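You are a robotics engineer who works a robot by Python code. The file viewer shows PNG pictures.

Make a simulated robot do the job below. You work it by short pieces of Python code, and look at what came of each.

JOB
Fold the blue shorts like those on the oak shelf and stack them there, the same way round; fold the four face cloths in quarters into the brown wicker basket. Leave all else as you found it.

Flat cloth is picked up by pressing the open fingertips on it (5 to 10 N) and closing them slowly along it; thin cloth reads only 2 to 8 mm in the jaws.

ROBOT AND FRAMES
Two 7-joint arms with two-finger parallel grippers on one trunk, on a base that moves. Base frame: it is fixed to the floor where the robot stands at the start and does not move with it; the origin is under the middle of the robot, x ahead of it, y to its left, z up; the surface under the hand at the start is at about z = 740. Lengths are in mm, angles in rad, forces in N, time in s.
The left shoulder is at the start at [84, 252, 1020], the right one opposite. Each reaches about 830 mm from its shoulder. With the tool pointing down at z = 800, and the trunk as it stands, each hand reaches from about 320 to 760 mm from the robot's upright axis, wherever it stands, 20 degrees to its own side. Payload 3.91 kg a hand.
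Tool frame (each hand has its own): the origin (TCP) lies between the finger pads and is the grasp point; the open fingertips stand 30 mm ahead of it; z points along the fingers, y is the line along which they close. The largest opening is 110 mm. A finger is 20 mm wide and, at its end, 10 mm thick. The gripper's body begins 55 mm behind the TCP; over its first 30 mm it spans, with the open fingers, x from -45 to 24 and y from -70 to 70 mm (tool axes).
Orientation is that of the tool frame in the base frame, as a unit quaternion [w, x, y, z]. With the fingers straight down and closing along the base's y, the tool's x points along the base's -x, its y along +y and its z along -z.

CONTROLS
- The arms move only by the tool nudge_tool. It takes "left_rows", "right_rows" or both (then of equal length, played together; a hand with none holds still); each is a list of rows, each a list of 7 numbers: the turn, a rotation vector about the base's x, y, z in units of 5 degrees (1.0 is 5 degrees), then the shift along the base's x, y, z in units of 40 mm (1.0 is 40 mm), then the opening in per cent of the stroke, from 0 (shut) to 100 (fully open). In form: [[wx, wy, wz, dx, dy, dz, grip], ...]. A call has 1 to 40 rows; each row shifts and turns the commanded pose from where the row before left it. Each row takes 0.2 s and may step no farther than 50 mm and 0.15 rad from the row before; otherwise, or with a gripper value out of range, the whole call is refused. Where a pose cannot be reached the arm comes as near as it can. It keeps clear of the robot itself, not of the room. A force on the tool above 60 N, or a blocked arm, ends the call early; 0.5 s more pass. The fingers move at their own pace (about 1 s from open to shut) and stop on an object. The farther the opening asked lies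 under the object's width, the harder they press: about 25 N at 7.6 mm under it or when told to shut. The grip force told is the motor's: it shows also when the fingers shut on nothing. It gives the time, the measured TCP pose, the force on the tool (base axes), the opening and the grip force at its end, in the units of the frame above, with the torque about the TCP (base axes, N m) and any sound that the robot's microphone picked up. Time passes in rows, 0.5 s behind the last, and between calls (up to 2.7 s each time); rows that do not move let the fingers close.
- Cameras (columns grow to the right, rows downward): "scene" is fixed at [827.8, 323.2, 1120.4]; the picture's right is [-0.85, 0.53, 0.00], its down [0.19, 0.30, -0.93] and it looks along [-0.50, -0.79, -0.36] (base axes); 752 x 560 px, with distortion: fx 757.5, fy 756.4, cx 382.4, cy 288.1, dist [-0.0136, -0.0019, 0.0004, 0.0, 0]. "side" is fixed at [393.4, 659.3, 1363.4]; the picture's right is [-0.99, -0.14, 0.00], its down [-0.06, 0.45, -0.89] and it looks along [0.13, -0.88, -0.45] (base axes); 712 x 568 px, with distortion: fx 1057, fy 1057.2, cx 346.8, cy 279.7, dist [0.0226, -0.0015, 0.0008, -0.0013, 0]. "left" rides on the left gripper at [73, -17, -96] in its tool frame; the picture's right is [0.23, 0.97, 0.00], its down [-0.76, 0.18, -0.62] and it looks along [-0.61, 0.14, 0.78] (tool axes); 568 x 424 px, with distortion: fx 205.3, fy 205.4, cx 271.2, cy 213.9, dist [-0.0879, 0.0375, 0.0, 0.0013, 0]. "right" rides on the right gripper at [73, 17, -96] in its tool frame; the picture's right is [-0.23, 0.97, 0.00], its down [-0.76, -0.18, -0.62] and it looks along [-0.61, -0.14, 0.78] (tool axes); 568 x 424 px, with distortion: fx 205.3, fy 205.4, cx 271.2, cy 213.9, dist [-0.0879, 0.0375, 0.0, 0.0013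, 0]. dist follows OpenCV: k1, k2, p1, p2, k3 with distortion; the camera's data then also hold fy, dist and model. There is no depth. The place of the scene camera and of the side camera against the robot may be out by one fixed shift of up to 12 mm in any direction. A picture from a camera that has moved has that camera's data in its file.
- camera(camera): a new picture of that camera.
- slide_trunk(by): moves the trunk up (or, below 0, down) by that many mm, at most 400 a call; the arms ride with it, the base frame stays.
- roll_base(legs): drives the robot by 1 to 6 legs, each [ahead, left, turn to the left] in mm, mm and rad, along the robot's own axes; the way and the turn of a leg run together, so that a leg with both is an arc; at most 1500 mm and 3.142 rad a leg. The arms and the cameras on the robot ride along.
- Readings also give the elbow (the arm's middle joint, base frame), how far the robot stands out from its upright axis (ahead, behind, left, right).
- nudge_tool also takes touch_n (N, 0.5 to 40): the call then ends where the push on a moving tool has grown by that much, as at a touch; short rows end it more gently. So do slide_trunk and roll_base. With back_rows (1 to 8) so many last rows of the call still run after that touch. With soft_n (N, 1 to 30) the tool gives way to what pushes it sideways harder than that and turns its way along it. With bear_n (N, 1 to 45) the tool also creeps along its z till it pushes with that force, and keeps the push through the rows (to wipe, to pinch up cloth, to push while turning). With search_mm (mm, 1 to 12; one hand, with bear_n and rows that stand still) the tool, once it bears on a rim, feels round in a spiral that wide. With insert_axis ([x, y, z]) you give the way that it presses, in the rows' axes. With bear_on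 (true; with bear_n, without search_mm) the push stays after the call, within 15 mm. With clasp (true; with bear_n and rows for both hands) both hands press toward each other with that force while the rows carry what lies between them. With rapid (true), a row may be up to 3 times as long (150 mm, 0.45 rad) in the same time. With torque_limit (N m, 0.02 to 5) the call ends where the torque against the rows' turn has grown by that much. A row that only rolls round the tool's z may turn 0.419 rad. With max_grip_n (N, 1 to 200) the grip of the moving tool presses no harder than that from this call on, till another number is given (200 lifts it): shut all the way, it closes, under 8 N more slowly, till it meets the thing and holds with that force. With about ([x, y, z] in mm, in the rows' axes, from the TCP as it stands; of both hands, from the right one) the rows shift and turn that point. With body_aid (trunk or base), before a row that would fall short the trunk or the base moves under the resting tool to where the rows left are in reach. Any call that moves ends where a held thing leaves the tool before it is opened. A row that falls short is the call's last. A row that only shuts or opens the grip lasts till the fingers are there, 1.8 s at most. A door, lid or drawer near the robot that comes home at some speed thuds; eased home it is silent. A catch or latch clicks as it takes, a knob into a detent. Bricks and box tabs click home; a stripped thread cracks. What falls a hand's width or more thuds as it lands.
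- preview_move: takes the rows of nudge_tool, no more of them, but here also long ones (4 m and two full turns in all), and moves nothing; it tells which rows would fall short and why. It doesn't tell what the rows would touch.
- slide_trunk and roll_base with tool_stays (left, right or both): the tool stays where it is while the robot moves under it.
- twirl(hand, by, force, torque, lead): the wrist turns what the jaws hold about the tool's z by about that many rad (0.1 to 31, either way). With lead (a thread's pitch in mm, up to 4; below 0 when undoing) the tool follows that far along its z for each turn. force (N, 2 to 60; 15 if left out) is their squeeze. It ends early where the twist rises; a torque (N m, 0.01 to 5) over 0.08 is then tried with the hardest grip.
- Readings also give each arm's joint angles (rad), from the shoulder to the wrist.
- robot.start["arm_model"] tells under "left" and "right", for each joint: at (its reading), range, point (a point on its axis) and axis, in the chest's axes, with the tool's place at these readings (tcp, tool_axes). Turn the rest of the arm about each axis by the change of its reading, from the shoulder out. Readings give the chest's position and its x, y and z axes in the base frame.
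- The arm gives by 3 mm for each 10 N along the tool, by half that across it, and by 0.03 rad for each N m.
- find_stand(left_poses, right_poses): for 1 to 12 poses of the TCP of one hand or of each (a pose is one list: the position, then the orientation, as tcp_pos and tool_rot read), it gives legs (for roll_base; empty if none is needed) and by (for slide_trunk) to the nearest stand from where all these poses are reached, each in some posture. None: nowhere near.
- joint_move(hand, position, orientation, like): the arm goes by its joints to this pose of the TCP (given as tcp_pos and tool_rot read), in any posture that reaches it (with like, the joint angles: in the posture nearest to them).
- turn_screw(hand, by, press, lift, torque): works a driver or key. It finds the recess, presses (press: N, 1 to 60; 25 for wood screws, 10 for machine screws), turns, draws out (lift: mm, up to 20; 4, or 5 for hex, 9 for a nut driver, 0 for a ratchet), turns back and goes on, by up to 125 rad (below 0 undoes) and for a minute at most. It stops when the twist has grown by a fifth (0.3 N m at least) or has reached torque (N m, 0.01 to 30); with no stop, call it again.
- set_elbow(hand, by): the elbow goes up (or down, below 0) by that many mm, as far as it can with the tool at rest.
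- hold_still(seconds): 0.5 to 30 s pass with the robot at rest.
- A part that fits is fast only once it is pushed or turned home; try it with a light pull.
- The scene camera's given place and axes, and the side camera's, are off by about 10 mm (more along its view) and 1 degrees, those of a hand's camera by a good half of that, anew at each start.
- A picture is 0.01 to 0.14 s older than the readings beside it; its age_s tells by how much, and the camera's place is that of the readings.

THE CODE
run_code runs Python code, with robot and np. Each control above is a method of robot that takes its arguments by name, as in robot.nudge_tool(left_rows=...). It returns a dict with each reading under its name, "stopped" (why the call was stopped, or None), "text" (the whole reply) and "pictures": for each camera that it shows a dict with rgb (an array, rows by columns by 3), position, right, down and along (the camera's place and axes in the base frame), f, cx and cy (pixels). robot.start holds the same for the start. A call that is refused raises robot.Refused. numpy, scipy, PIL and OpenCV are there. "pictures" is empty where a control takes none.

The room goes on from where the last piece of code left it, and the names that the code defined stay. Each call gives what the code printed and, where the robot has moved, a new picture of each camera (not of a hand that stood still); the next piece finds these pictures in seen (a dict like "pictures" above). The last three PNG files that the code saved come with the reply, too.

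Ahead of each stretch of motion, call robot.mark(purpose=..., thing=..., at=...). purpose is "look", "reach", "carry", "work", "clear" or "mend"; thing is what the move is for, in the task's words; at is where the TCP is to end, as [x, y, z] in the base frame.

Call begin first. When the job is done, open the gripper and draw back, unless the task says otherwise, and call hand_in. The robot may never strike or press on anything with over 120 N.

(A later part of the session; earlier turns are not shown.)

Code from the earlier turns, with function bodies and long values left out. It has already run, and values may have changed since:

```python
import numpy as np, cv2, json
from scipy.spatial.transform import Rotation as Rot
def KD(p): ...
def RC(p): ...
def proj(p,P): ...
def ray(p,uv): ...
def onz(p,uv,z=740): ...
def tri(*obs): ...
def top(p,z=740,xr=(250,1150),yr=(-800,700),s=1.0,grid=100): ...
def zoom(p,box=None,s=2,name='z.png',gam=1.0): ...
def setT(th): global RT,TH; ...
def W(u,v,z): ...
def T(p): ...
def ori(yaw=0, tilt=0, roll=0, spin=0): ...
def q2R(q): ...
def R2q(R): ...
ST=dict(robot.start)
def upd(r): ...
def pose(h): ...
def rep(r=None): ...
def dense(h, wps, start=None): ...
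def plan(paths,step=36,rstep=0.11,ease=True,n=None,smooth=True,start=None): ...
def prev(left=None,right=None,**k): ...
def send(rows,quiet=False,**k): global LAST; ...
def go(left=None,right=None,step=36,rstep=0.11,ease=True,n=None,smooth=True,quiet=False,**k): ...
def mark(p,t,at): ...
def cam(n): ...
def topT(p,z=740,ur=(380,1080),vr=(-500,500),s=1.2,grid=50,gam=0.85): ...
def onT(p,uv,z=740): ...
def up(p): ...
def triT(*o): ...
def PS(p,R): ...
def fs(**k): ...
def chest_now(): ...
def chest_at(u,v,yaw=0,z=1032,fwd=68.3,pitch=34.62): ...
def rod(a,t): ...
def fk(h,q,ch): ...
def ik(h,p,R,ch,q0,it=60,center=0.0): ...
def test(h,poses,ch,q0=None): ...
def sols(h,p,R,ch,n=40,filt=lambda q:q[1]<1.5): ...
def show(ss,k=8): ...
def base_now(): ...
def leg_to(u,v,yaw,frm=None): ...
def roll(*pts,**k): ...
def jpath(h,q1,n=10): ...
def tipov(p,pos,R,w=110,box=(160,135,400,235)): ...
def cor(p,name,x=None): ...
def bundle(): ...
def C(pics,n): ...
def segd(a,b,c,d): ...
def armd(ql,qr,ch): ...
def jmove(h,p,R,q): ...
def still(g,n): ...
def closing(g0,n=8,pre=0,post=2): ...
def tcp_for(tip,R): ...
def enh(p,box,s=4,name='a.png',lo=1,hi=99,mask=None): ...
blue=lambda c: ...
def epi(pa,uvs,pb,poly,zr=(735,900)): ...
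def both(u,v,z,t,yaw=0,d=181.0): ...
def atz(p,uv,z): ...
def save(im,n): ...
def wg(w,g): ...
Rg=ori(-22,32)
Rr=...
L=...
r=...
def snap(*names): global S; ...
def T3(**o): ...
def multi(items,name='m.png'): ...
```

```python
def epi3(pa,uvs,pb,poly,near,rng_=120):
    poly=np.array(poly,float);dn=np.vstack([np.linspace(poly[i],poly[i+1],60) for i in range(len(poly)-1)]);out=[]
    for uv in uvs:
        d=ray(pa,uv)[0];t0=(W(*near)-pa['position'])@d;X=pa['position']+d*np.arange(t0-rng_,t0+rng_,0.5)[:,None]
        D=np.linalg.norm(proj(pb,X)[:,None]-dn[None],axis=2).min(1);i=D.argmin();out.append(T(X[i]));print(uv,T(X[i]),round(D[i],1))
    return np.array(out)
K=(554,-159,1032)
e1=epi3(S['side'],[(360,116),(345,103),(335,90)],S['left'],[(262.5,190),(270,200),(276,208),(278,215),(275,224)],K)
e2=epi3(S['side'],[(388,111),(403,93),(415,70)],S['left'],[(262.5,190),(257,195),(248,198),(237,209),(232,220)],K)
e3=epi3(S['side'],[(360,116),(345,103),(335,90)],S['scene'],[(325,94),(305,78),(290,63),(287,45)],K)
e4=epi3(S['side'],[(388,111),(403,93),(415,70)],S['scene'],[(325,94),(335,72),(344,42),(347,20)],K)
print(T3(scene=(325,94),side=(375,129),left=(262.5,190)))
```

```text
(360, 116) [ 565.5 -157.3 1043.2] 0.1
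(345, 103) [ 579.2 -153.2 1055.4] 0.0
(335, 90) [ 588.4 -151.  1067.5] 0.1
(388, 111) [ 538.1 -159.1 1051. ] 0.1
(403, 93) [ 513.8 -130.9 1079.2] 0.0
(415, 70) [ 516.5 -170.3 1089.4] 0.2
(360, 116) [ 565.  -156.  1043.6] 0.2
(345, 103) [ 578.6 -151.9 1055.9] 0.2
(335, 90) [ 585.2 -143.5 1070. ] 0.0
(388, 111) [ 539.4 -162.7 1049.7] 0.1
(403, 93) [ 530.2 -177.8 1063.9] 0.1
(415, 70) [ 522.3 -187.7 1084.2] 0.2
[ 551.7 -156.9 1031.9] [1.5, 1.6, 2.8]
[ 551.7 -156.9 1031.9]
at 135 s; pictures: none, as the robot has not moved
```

```python
def frame(z,x):
    z=np.array(z,float);z/=np.linalg.norm(z);x=np.array(x,float);x-=z*(x@z);x/=np.linalg.norm(x)
    return Rot.from_matrix(RT@np.stack([x,np.cross(z,x),z],1))
def hdir(yaw,el=0):
    y,e=np.radians([yaw,el]);return np.array([np.cos(y)*np.cos(e),np.sin(y)*np.cos(e),np.sin(e)])
DN=np.array([0,0,-1.])
zl=hdir(-42,10);RLg=frame(zl,DN)
K=np.array([611,-78,1048.])
Rr=[(W(585,-100,1290),ori(-35,40),0)];L=[(W(*(K+[0,0,15]-zl*105)),RLg,75)]
r=prev(L+[(W(*(K+[0,0,20]-zl*8)),RLg,75)],Rr+Rr,step=25,rstep=0.08)
test('left',[w[:2] for w in L],chest_now())
if 'fall short' not in r['text']:
    mark('reach','red face cloth, lowest corner',L[-1][0]);r=go(L,Rr,step=25,rstep=0.08)
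    snap();multi([('scene',(120,0,370,150),2.5,0.6),('side',(200,0,450,180),2.5,0.6),('left',(170,130,380,280),3,0.6)])
```

```text
17 rows: every row is in reach
left [ 534.2   -8.8 1044.8] err 0.0 0.0 q [ 0.12  0.67 -0.83  2.32  2.03  0.3  -1.66] elbow [228. 374. 979.] wrist [ 395.  116. 1012.]
t 137.6 stopped: None
  left uvz [ 534.6   -8.9 1044.7] z [ 0.73 -0.67  0.17] y [0.67 0.74 0.01] F [ 0.3 -1.1 -1.1] w 82.7 gf 0.0 elb [239.5 381.8 986. ] q [ 0.17  0.7  -0.87  2.33  2.02  0.33 -1.63]
  right uvz [ 585.3  -99.7 1290.1] z [ 0.53 -0.37 -0.77] y [ 0.57  0.82 -0.  ] F [-0.3 -0.1 -0.9] w 8.1 gf 24.9 elb [ 456.1 -332.5 1486.9] q [ 2.5   0.13 -1.76  1.85  1.74 -1.74  2.17]
at 140 s; pictures: scene, right, left, side, m_50.png
```

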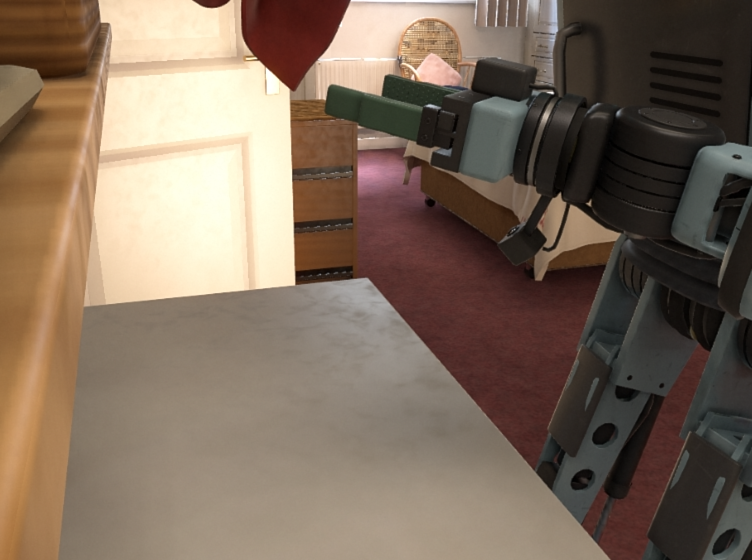

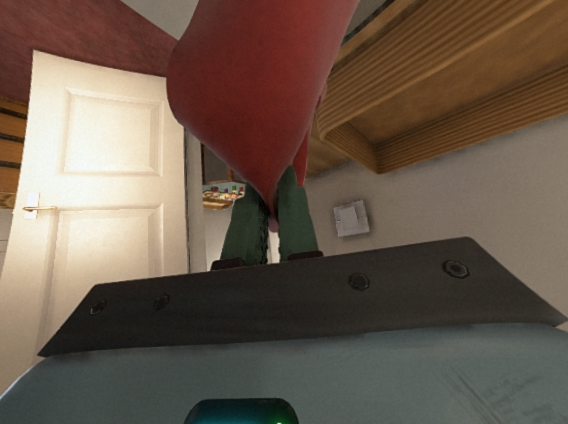

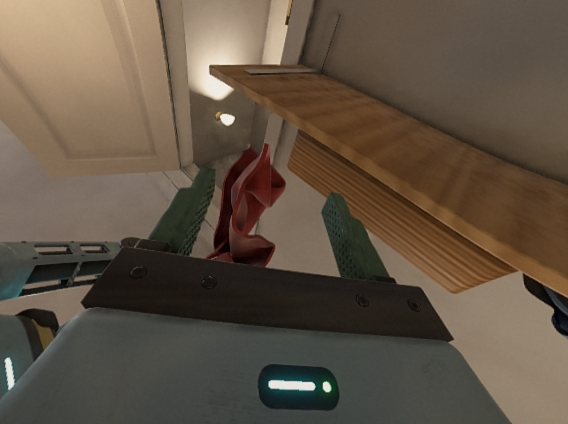

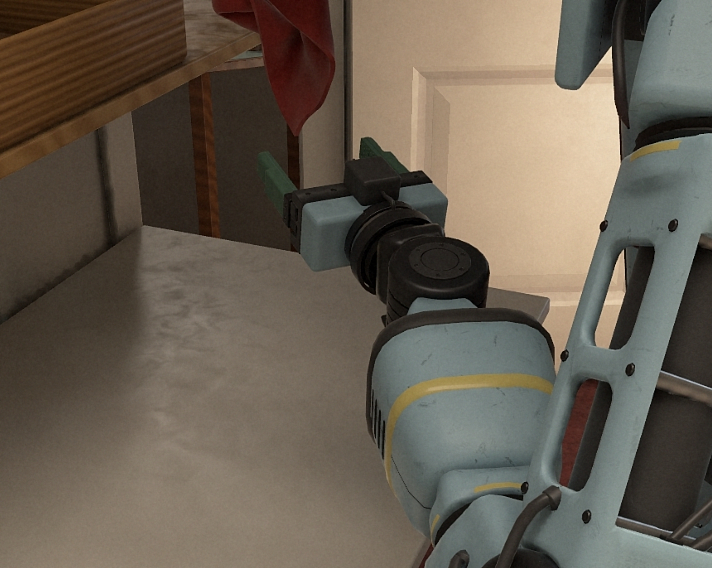

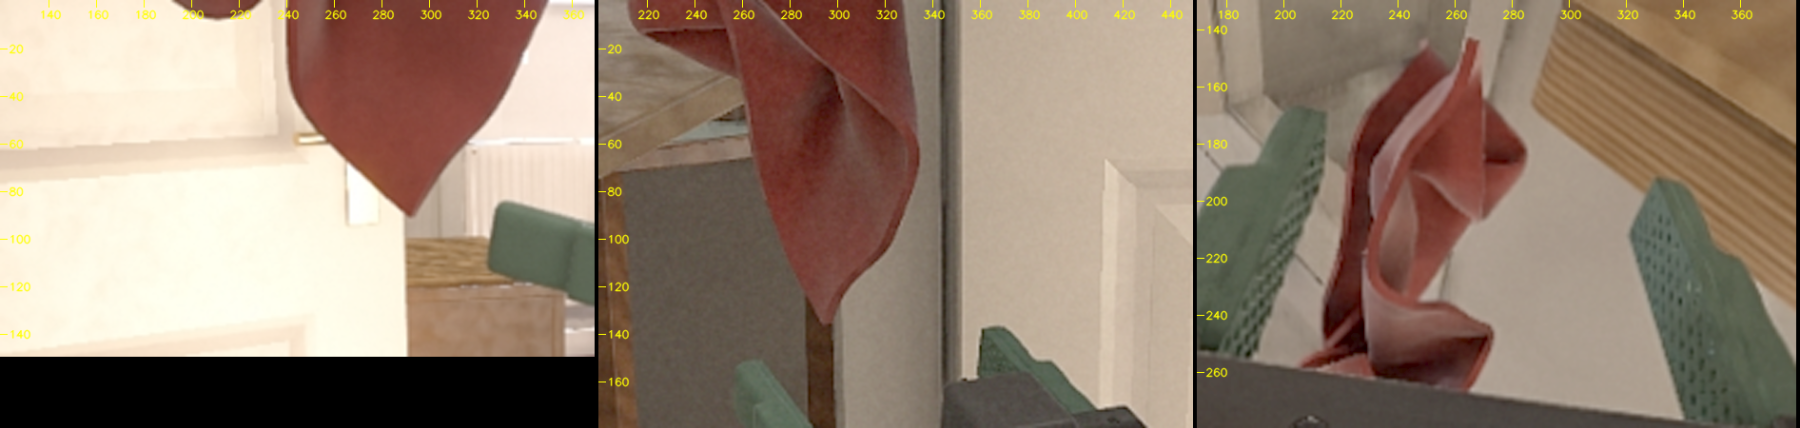

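```python
K=T3(scene=(293,91),side=(296,136),left=(266,143))
zl=hdir(-42,18);RLg=frame(zl,DN)
L=[(W(*(K+[-2,-2,21]-zl*12)),RLg,60)]
r=prev(L)
if 'fall short' not in r['text']:
    mark('reach','red face cloth, lowest corner',L[-1][0]);r=go(L,step=25)
    r=send({'left_rows':closing(60,4,post=1)})
```

```text
[ 595.1  -75.6 1045.4] [0.6, 0.9, 0.6]
4 rows: every row is in reach
t 141.4 stopped: None
  left uvz [ 584.4  -70.1 1062.6] z [ 0.71 -0.63  0.31] y [0.67 0.75 0.  ] F [ 0.5  0.2 -1.2] w 65.7 gf 0.0 elb [261.6 286.2 940.1] q [ 0.23  0.37 -0.81  2.1   1.81  0.19 -1.54]
  right uvz [ 585.6  -99.5 1289.6] z [ 0.52 -0.37 -0.77] y [ 0.57  0.82 -0.  ] F [-0.  -0.2 -0.9] w 8.0 gf 24.2 elb [ 456.1 -332.5 1486.9] q [ 2.5   0.13 -1.76  1.85  1.74 -1.74  2.17]
t 143.4 stopped: None
  left uvz [ 584.4  -70.  1063.1] z [ 0.71 -0.64  0.31] y [0.67 0.74 0.  ] F [ 0.4  0.1 -1.1] w 3.2 gf 24.9 elb [262.3 287.5 941. ] q [ 0.23  0.38 -0.81  2.11  1.81  0.19 -1.54]
  right uvz [ 585.1  -99.9 1290.6] z [ 0.52 -0.37 -0.77] y [ 0.57  0.82 -0.  ] F [ 0.2  0.1 -0.4] w 8.0 gf 24.5 elb [ 456.1 -332.5 1486.9] q [ 2.5   0.13 -1.76  1.85  1.75 -1.74  2.17]
at 144 s; pictures: scene, left, side
```

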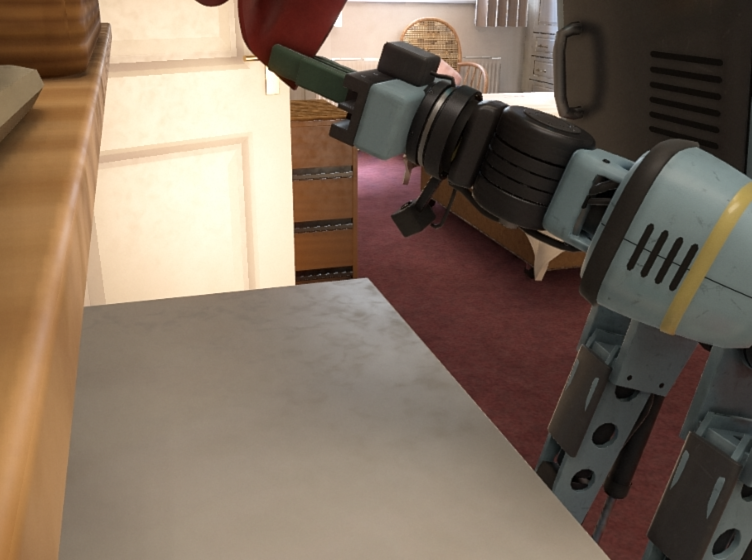

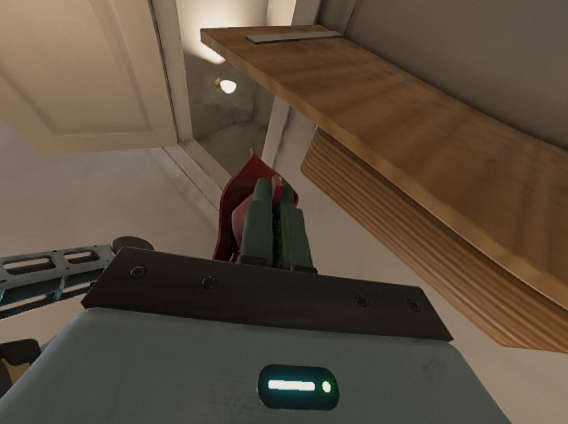

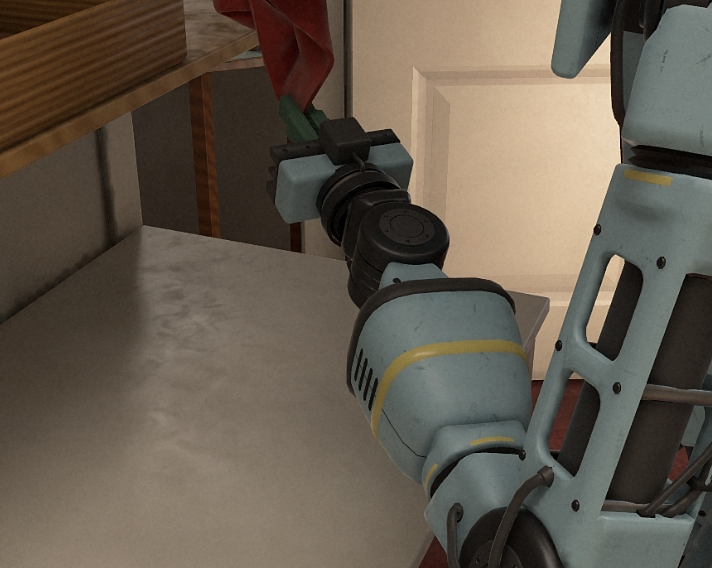

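```python
L=[(W(580,-35,1085),frame(hdir(-55,-12),DN+[0,0.3,0]),0),(W(575,-10,1125),ori(-10,18,-45,80),0),(W(575,-15,1165),ori(-4,20,-22,87),0),(W(575,-25,1215),ori(0,22,0,90),0)]
Rr=[(W(580,-175,1245),ori(-18,34,12,-15),0),(W(570,-225,1150),ori(0,25,35,-45),0),(W(560,-260,1075),ori(0,18,58,-70),70),(W(545,-290,975),ori(5,5,85,-90),100)]
r=prev(L,Rr,step=28,rstep=0.11)
test('left',[w[:2] for w in L],chest_now());test('right',[w[:2] for w in Rr],chest_now())
if 'fall short' not in r['text']:
    mark('work','red face cloth, hang it by a corner',L[-1][0]);r=go(L,Rr,step=28,rstep=0.11)
```

```text
25 rows: every row is in reach
left [ 580.  -35. 1085.] err 0.1 0.0 q [ 1.67  0.81 -2.03  2.37  2.69  0.66 -1.5 ] elbow [ 463.  408. 1229.] wrist [ 473.  117. 1125.]
left [ 575.  -10. 1125.] err 0.0 0.0 q [ 2.43  0.61 -2.43  2.19  2.76 -0.21 -1.27] elbow [ 444.  361. 1423.] wrist [ 557.  130. 1253.]
left [ 575.  -15. 1165.] err 0.0 0.0 q [ 2.7   0.37 -2.38  2.22  1.94 -0.42 -0.18] elbow [ 408.  287. 1508.] wrist [ 520.   60. 1331.]
left [ 575.  -25. 1215.] err 0.0 0.0 q [ 2.85  0.13 -2.27  2.06  2.15 -0.84 -0.15] elbow [ 374.  207. 1548.] wrist [ 504.  -25. 1391.]
right [ 580. -175. 1245.] err 0.0 0.0 q [ 2.39  0.62 -1.73  2.28  1.51 -1.42  1.66] elbow [ 445. -486. 1431.] wrist [ 469. -180. 1399.]
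right [ 570. -225. 1150.] err 0.0 0.0 q [ 2.07  1.16 -1.83  2.39  1.54 -0.8   0.36] elbow [ 369. -611. 1304.] wrist [ 504. -334. 1291.]
right [ 560. -260. 1075.] err 0.0 0.0 q [ 1.68  1.34 -1.82  2.21  2.28 -0.54 -1.1 ] elbow [ 319. -636. 1244.] wrist [ 529. -421. 1171.]
right [ 545. -290.  975.] err 0.0 0.0 q [ 0.35  0.99 -0.58  1.72  2.5  -1.19 -1.83] elbow [ 281. -587. 1068.] wrist [ 560. -479.  992.]
t 149.3 stopped: None
  left uvz [ 574.3  -25.  1214.9] z [ 0.38 -0.01 -0.93] y [0.93 0.01 0.38] F [-0.1 -0.9 -0.9] w 3.0 gf 24.9 elb [ 362.   195.9 1555. ] q [ 2.89  0.09 -2.32  2.06  2.22 -0.78 -0.19]
  right uvz [ 544.7 -290.4  975.3] z [-0.08  0.99 -0.09] y [-0.99 -0.09 -0.09] F [-0.1  0.3 -0.5] w 110.0 gf 0.0 elb [ 321.  -611.3 1134.9] q [ 0.8   1.16 -1.23  1.72  2.86 -1.06 -2.12]
at 150 s; pictures: scene, right, left, side
```

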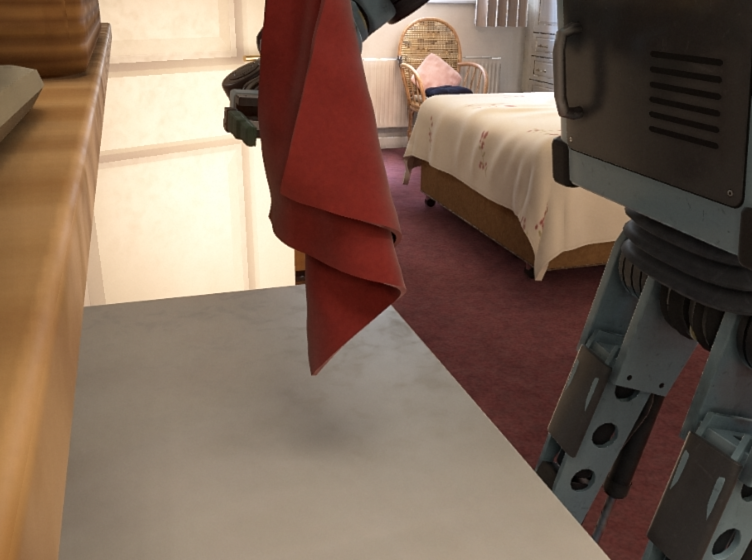

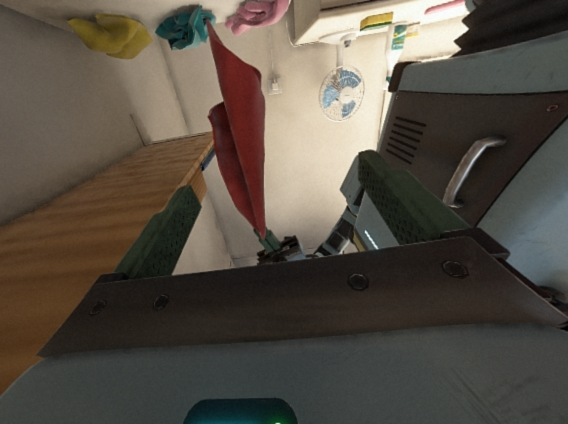

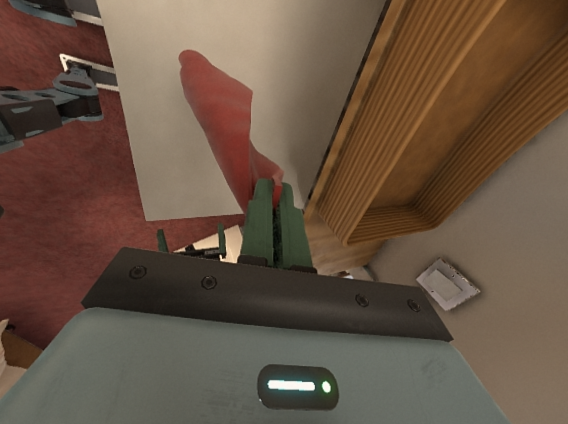

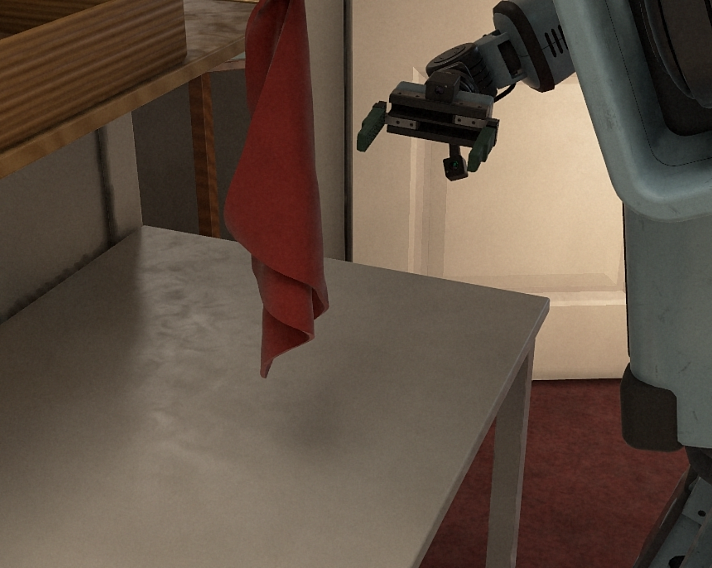

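```python
snap();multi([('scene',(235,0,425,390),2.8,0.6),('side',(205,0,350,390),2.8,0.6),('right',(185,5,290,255),4.3,0.55)])
zoom(S['left'],(160,35,320,225),5,'a.png',0.6)
T3(scene=(313,375),side=(264,378),right=(207,21));T3(scene=(282,194),side=(227,220));
```

```text
[600.7 -10.2 828.3] [2.1, 1.1, 1.4]
[622.9   4.9 988. ] [4.2, 4.2]
at 155 s; pictures: m_51.png, a_52.png
```

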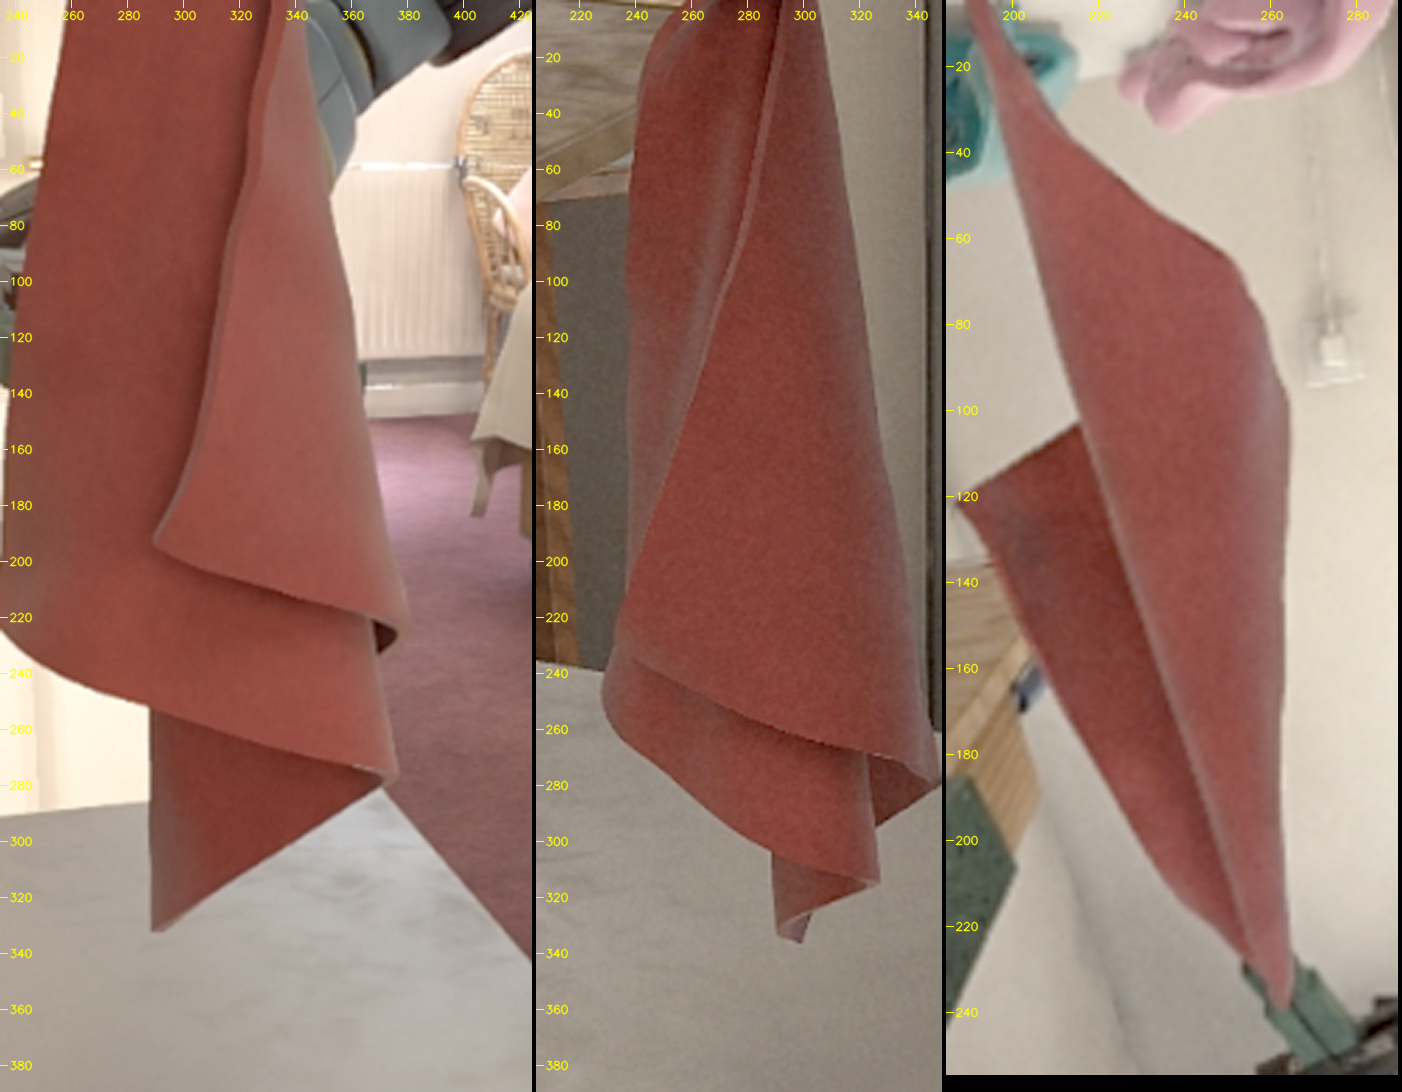

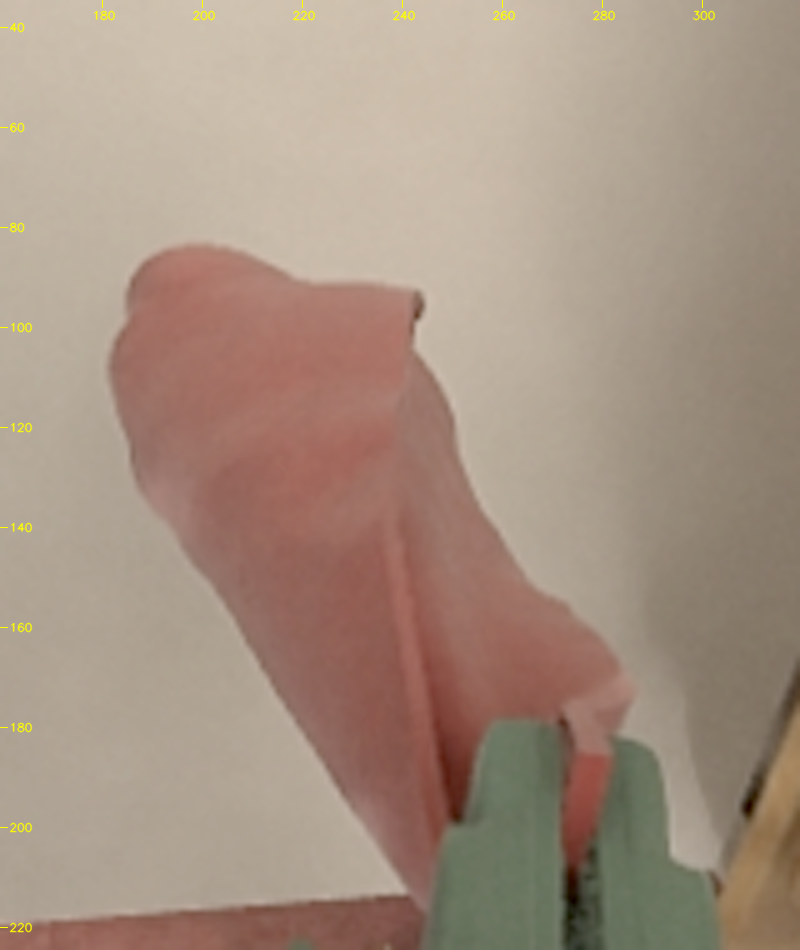

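```python
L=[(W(580,-15,1175),ori(-65,22,0,90),0),(W(582,-10,1145),ori(-85,22,0,90),0),(W(582,-10,1117),ori(-85,22,0,90),0)]
RRh=frame(hdir(82,-12),DN)
Rr=[(W(552,-270,945),RRh,90),(W(556,-250,925),RRh,80),(W(558,-240,915),RRh,75)]
r=prev(L,Rr,step=20,rstep=0.1)
if 'fall short' not in r['text']:
    mark('reach','red face cloth, neighbouring corner',Rr[-1][0]);r=go(L,Rr,step=20,rstep=0.1)
    snap();multi([('scene',(180,50,425,470),2.4,0.6),('side',(205,100,400,500),2.4,0.6),('right',(160,0,380,260),3.6,0.55)])
```

```text
18 rows: every row is in reach
t 162.4 stopped: None
  left uvz [ 583.    -9.5 1117.4] z [ 0.03 -0.37 -0.93] y [ 0.08 -0.92  0.37] F [0.2 0.1 0.4] w 3.0 gf 24.9 elb [ 484.3  344.  1375.8] q [ 2.18  0.57 -1.98  2.05  1.92 -0.9  -1.73]
  right uvz [ 558.5 -239.3  915.2] z [ 0.13  0.97 -0.21] y [-0.99  0.13  0.  ] F [-0.5 -0.  -0.5] w 83.9 gf 0.1 elb [ 294.9 -583.9 1067.8] q [ 0.45  0.99 -0.88  1.78  2.49 -0.74 -1.81]
at 164 s; pictures: scene, right, left, side, m_53.png
```

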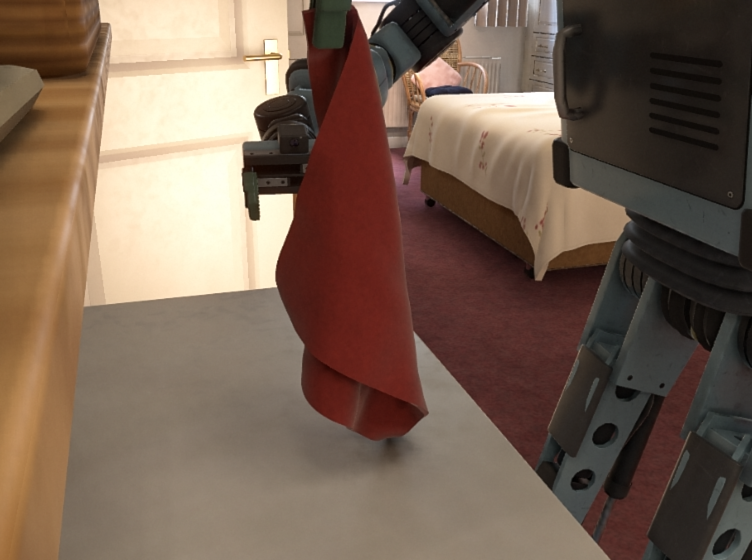

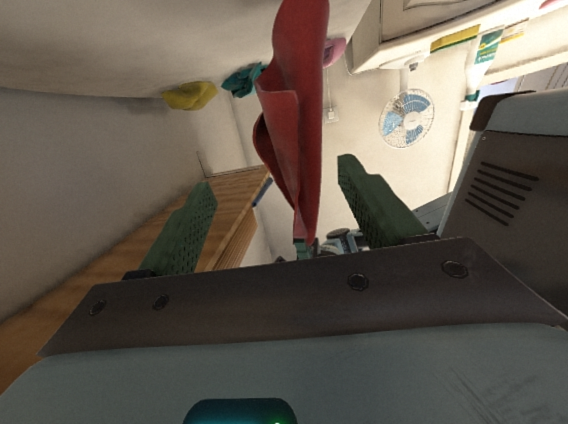

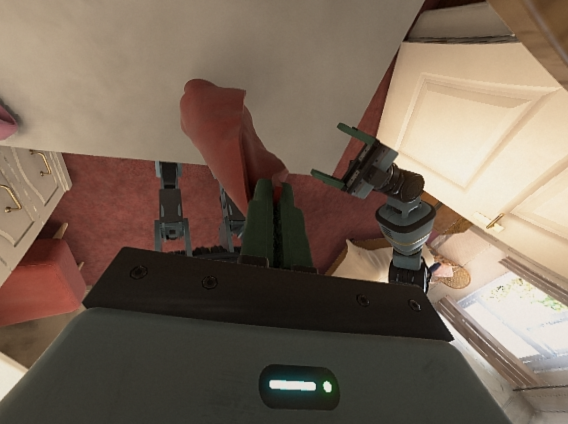

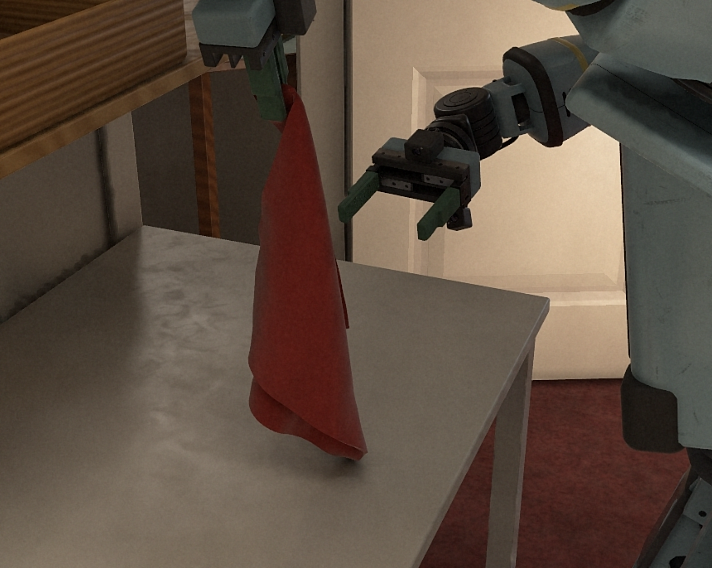

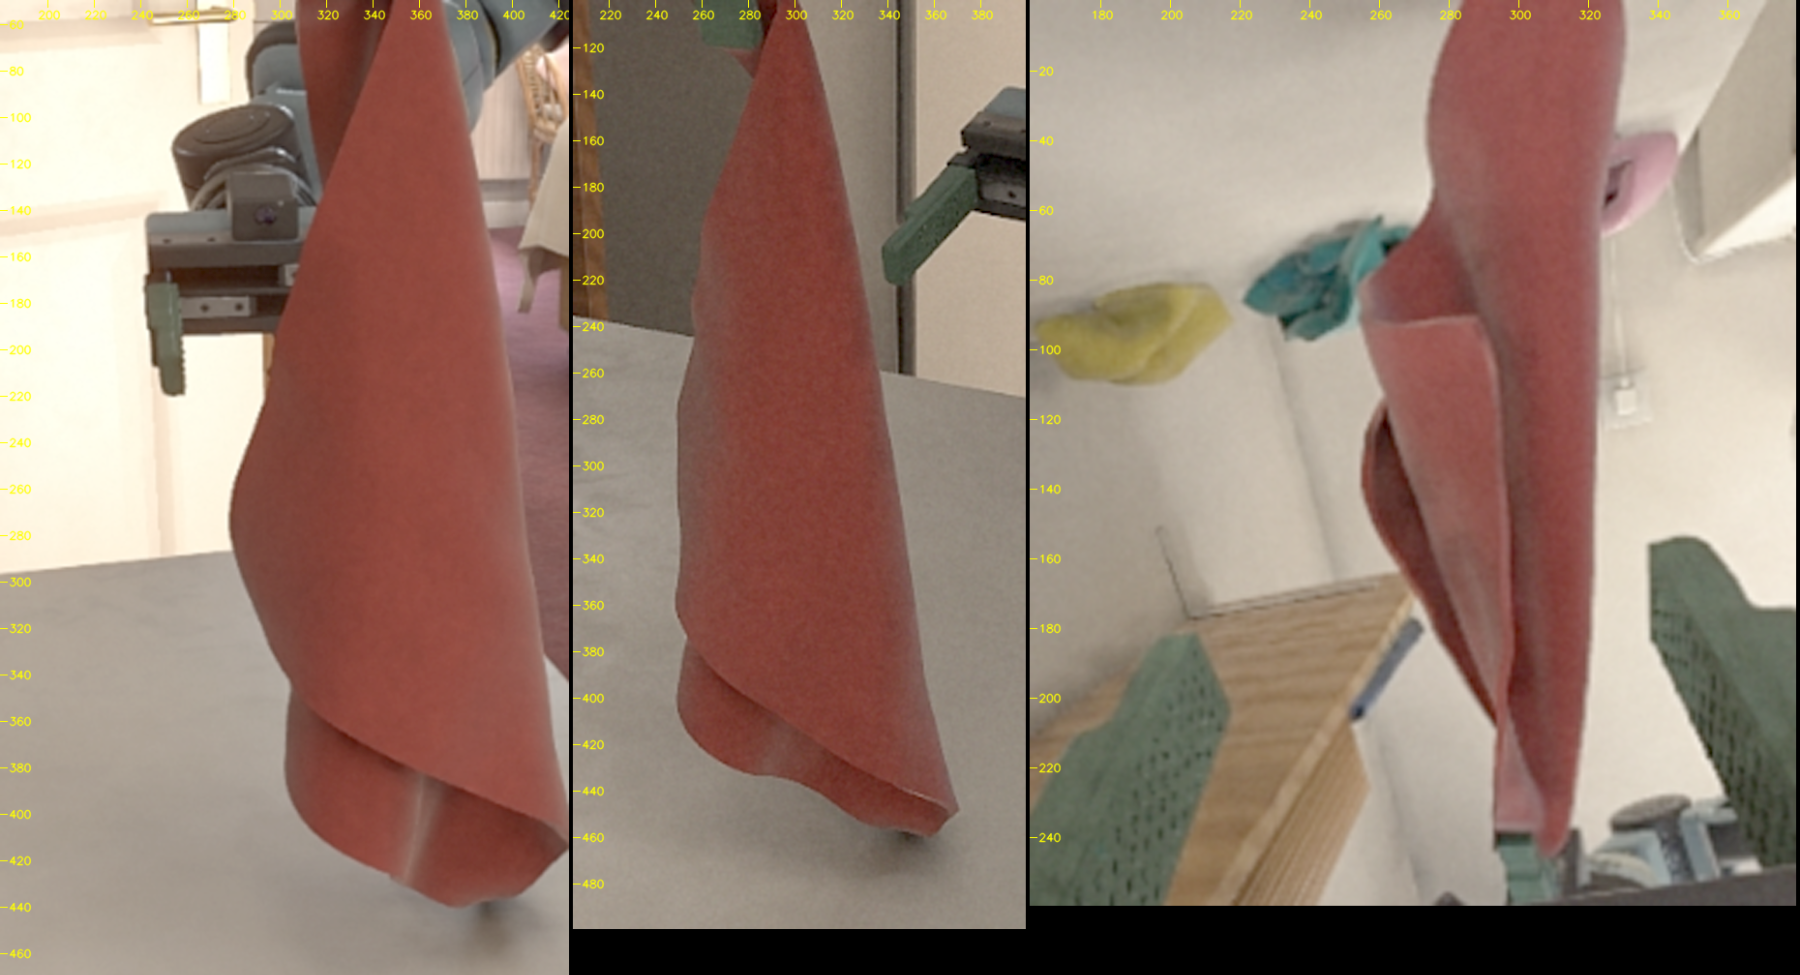

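```python
snap()
def along(name,uv,zs=None,ds=None,others=('left','side','scene','right')):
    p=S[name];d=ray(p,uv)[0]
    for t in ds:
        X=p['position']+d*t;print(t,T(X),{k:proj(S[k],X)[0].round() for k in others if k!=name},'from grips',[round(np.linalg.norm(X-pose(h)[0])) for h in('left','right')])
along('right',(288,91),ds=(220,240,260,280,300))
multi([('left',(160,60,320,230),5,0.6),('side',(290,230,390,400),5,0.6),('right',(240,50,340,220),5,0.55)])
```

```text
220 [ 551.6 -120.5  850.9] {'left': array([266., 136.]), 'side': array([358., 314.]), 'scene': array([335., 295.])} from grips [290, 135]
240 [ 553.8 -100.7  849.1] {'left': array([256., 132.]), 'side': array([348., 324.]), 'scene': array([338., 305.])} from grips [285, 154]
260 [556.  -80.9 847.3] {'left': array([246., 129.]), 'side': array([339., 335.]), 'scene': array([342., 315.])} from grips [281, 172]
280 [558.2 -61.1 845.4] {'left': array([235., 125.]), 'side': array([328., 346.]), 'scene': array([345., 326.])} from grips [278, 191]
300 [560.4 -41.3 843.6] {'left': array([224., 121.]), 'side': array([318., 357.]), 'scene': array([349., 337.])} from grips [277, 211]
at 164 s; pictures: m_54.png
```

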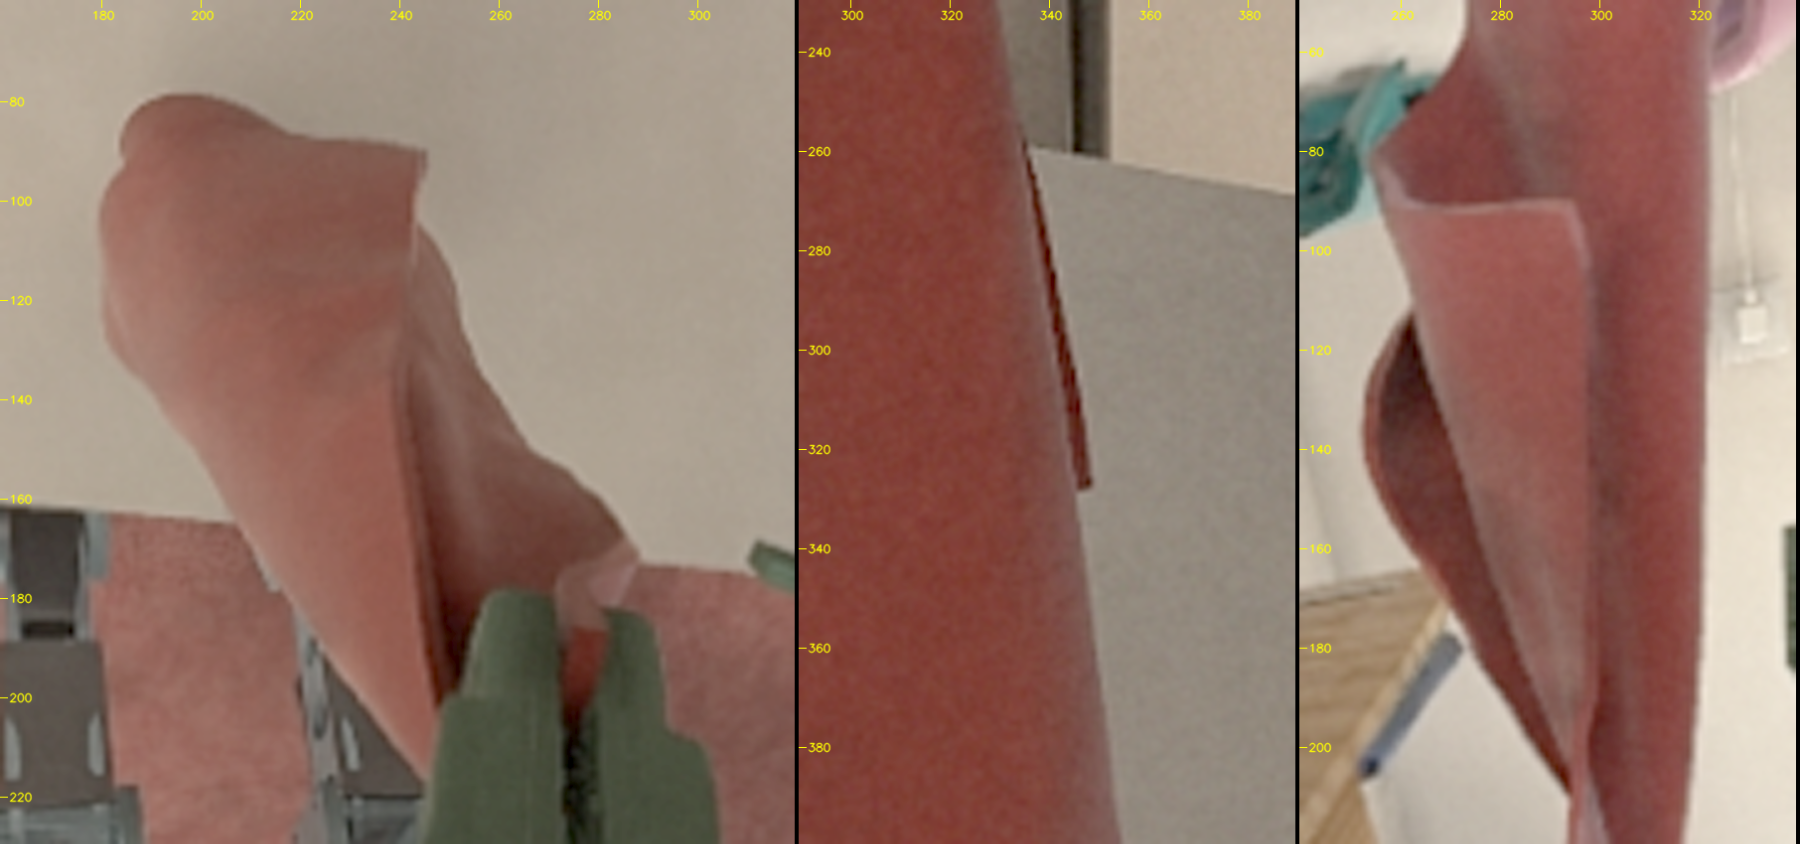

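```python
L=[(W(566,0,1117),ori(-45,22,0,90),0),(W(566,0,1104),ori(-45,22,0,90),0)]
zr=hdir(60,-18);RRh=frame(zr,DN);K=np.array([590,-85,838.])
Rr=[(W(*(K-zr*135+[0,0,20])),frame(hdir(68,-16),DN),65),(W(*(K-zr*115+[0,0,12])),RRh,60)]
r=prev(L,Rr,step=15,rstep=0.08)
test('right',[w[:2] for w in Rr],chest_now())
if 'fall short' not in r['text']:
    mark('reach','red face cloth, neighbouring corner',Rr[-1][0]);r=go(L,Rr,step=15,rstep=0.08)
    snap();multi([('scene',(180,50,425,470),2.4,0.6),('side',(205,100,400,500),2.4,0.6),('right',(160,0,380,260),3.6,0.55)])
```

```text
12 rows: every row is in reach
right [ 525.8 -196.2  899.7] err 0.0 0.0 q [ 0.37  1.01 -1.01  2.03  2.36 -0.23 -1.71] elbow [ 275. -587. 1066.] wrist [ 457. -366.  952.]
right [ 535.3 -179.7  885.5] err 0.0 0.0 q [ 0.48  0.98 -1.19  2.04  2.3   0.03 -1.62] elbow [ 294. -579. 1061.] wrist [ 445. -336.  944.]
t 167.5 stopped: None
  left uvz [5.6550e+02 1.0000e-01 1.1034e+03] z [ 0.27 -0.27 -0.93] y [ 0.65 -0.66  0.38] F [-0.2 -0.9 -0.6] w 3.0 gf 25.7 elb [ 470.8  321.  1421. ] q [ 2.35  0.49 -2.15  2.25  1.53 -0.8  -0.63]
  right uvz [ 535.1 -180.4  884.8] z [ 0.48  0.82 -0.31] y [-0.86  0.5  -0.  ] F [-0.3  0.  -0.4] w 64.9 gf 0.1 elb [ 291.5 -578.6 1059.9] q [ 0.46  0.98 -1.18  2.04  2.29  0.03 -1.62]
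at 170 s; pictures: scene, right, left, side, m_55.png
```

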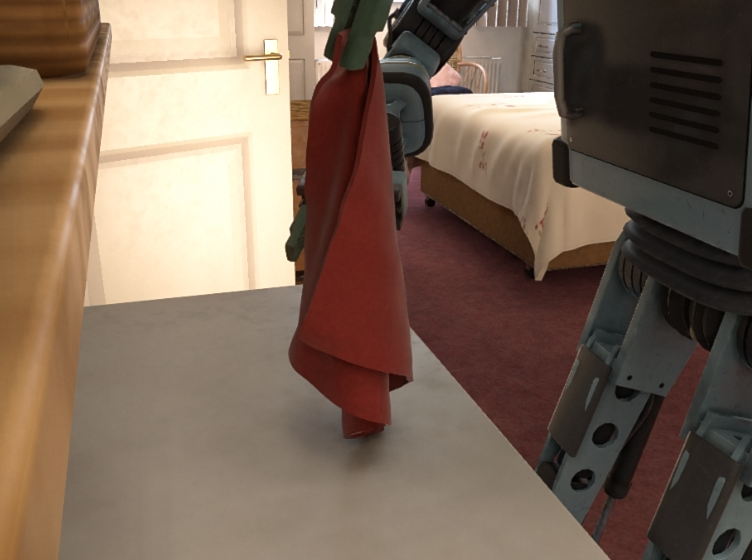

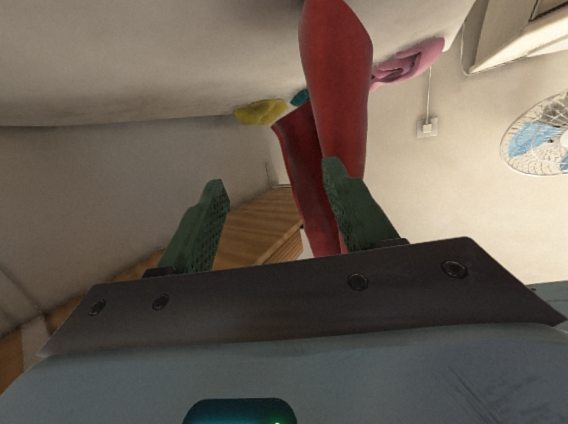

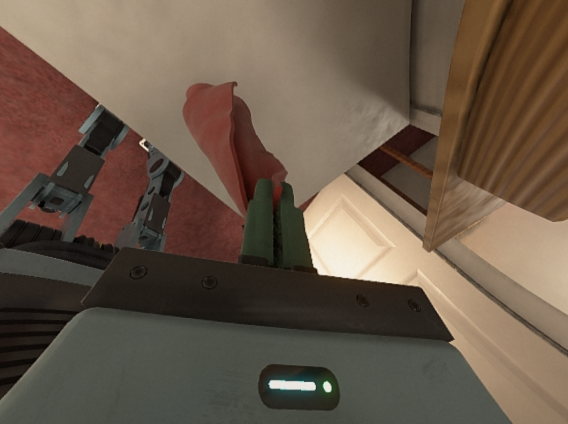

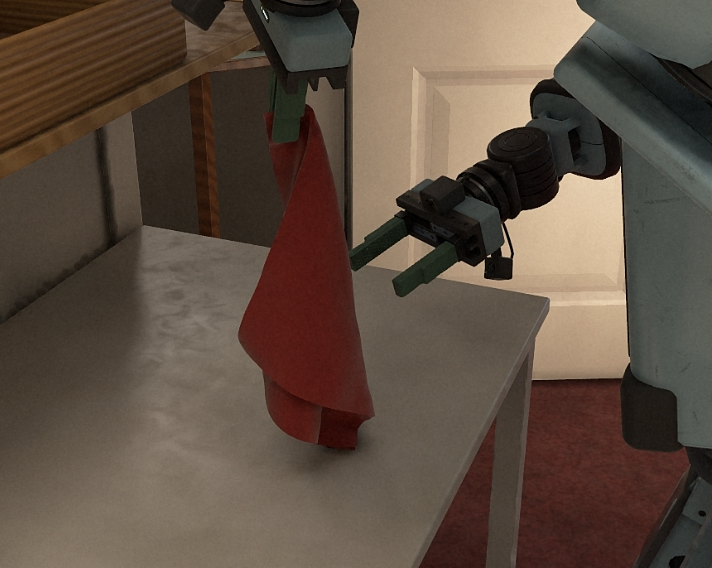

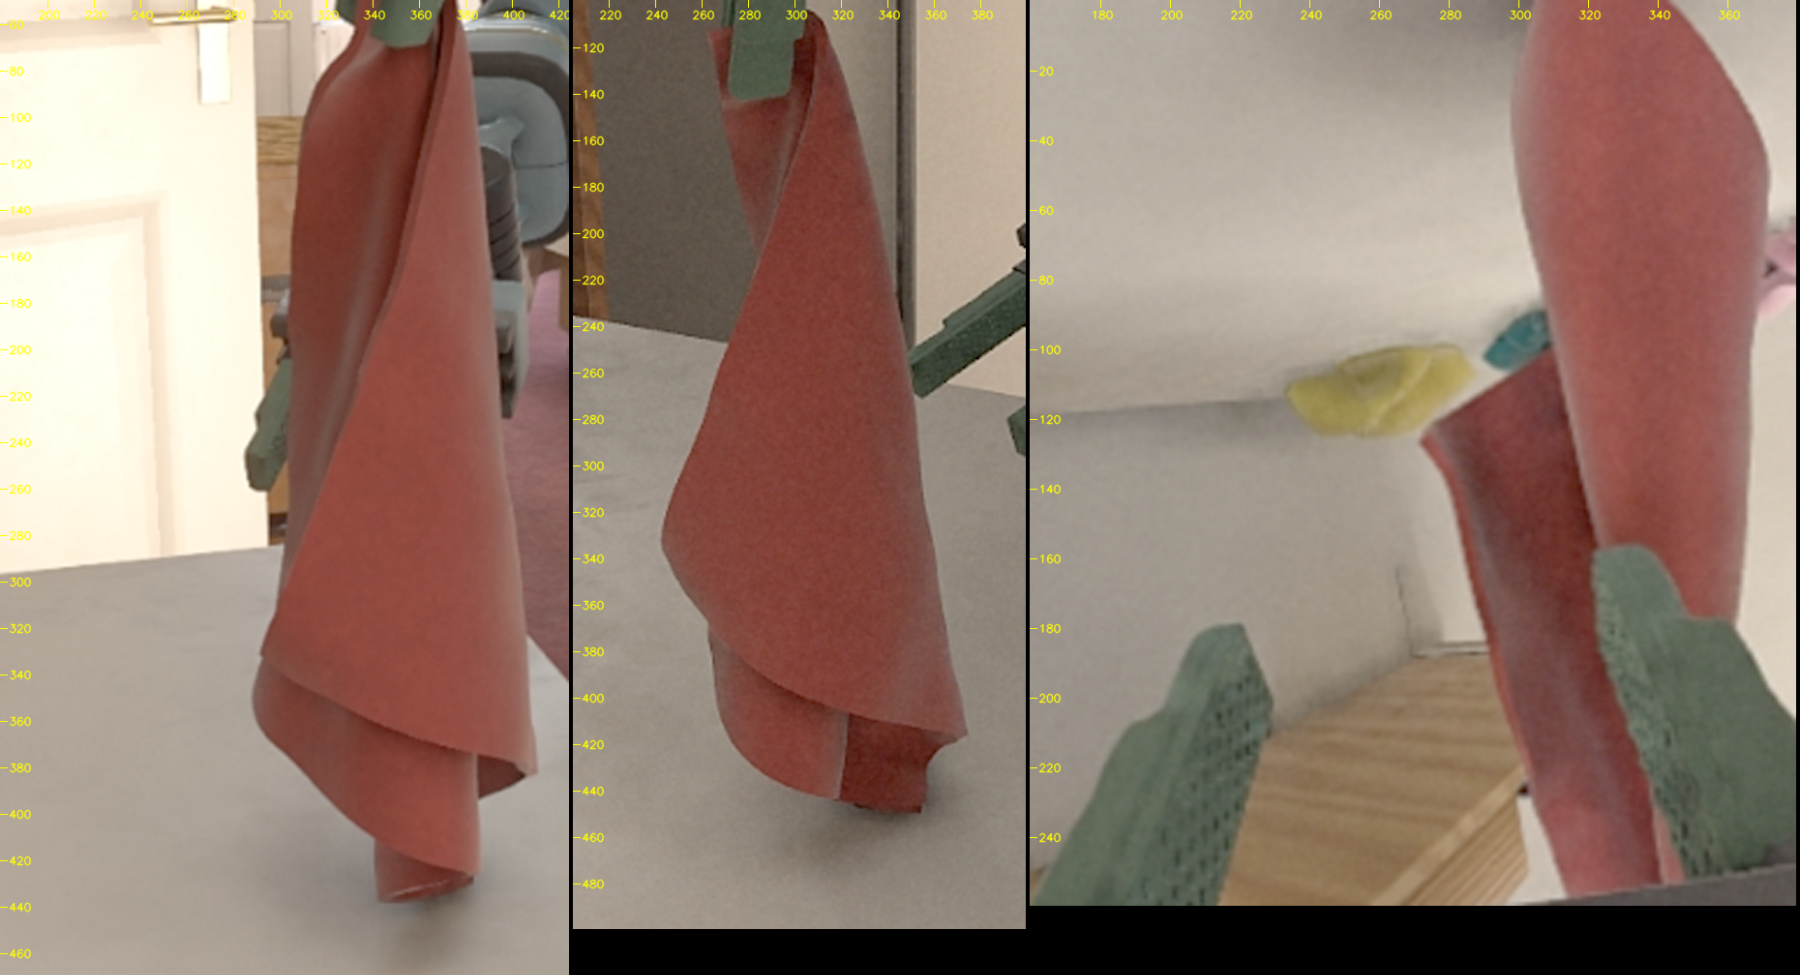

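```python
SA=dict(S)
along('right',(272,125),ds=(200,220,240,260,280,300))
multi([('left',(160,60,320,230),5,0.6)])
```

```text
200 [579.8 -98.5 836.6] {'left': array([250., 145.]), 'side': array([323., 331.]), 'scene': array([312., 321.])} from grips [285, 105]
220 [591.  -82.1 835.1] {'left': array([249., 134.]), 'side': array([306., 338.]), 'scene': array([303., 331.])} from grips [282, 124]
240 [602.2 -65.6 833.6] {'left': array([249., 122.]), 'side': array([289., 345.]), 'scene': array([295., 342.])} from grips [280, 142]
260 [613.5 -49.1 832.1] {'left': array([248., 110.]), 'side': array([271., 352.]), 'scene': array([286., 353.])} from grips [280, 162]
280 [624.7 -32.6 830.6] {'left': array([247.,  97.]), 'side': array([253., 359.]), 'scene': array([276., 365.])} from grips [281, 181]
300 [636.  -16.2 829.1] {'left': array([247.,  83.]), 'side': array([235., 367.]), 'scene': array([266., 378.])} from grips [284, 201]
at 170 s; pictures: m_56.png
```

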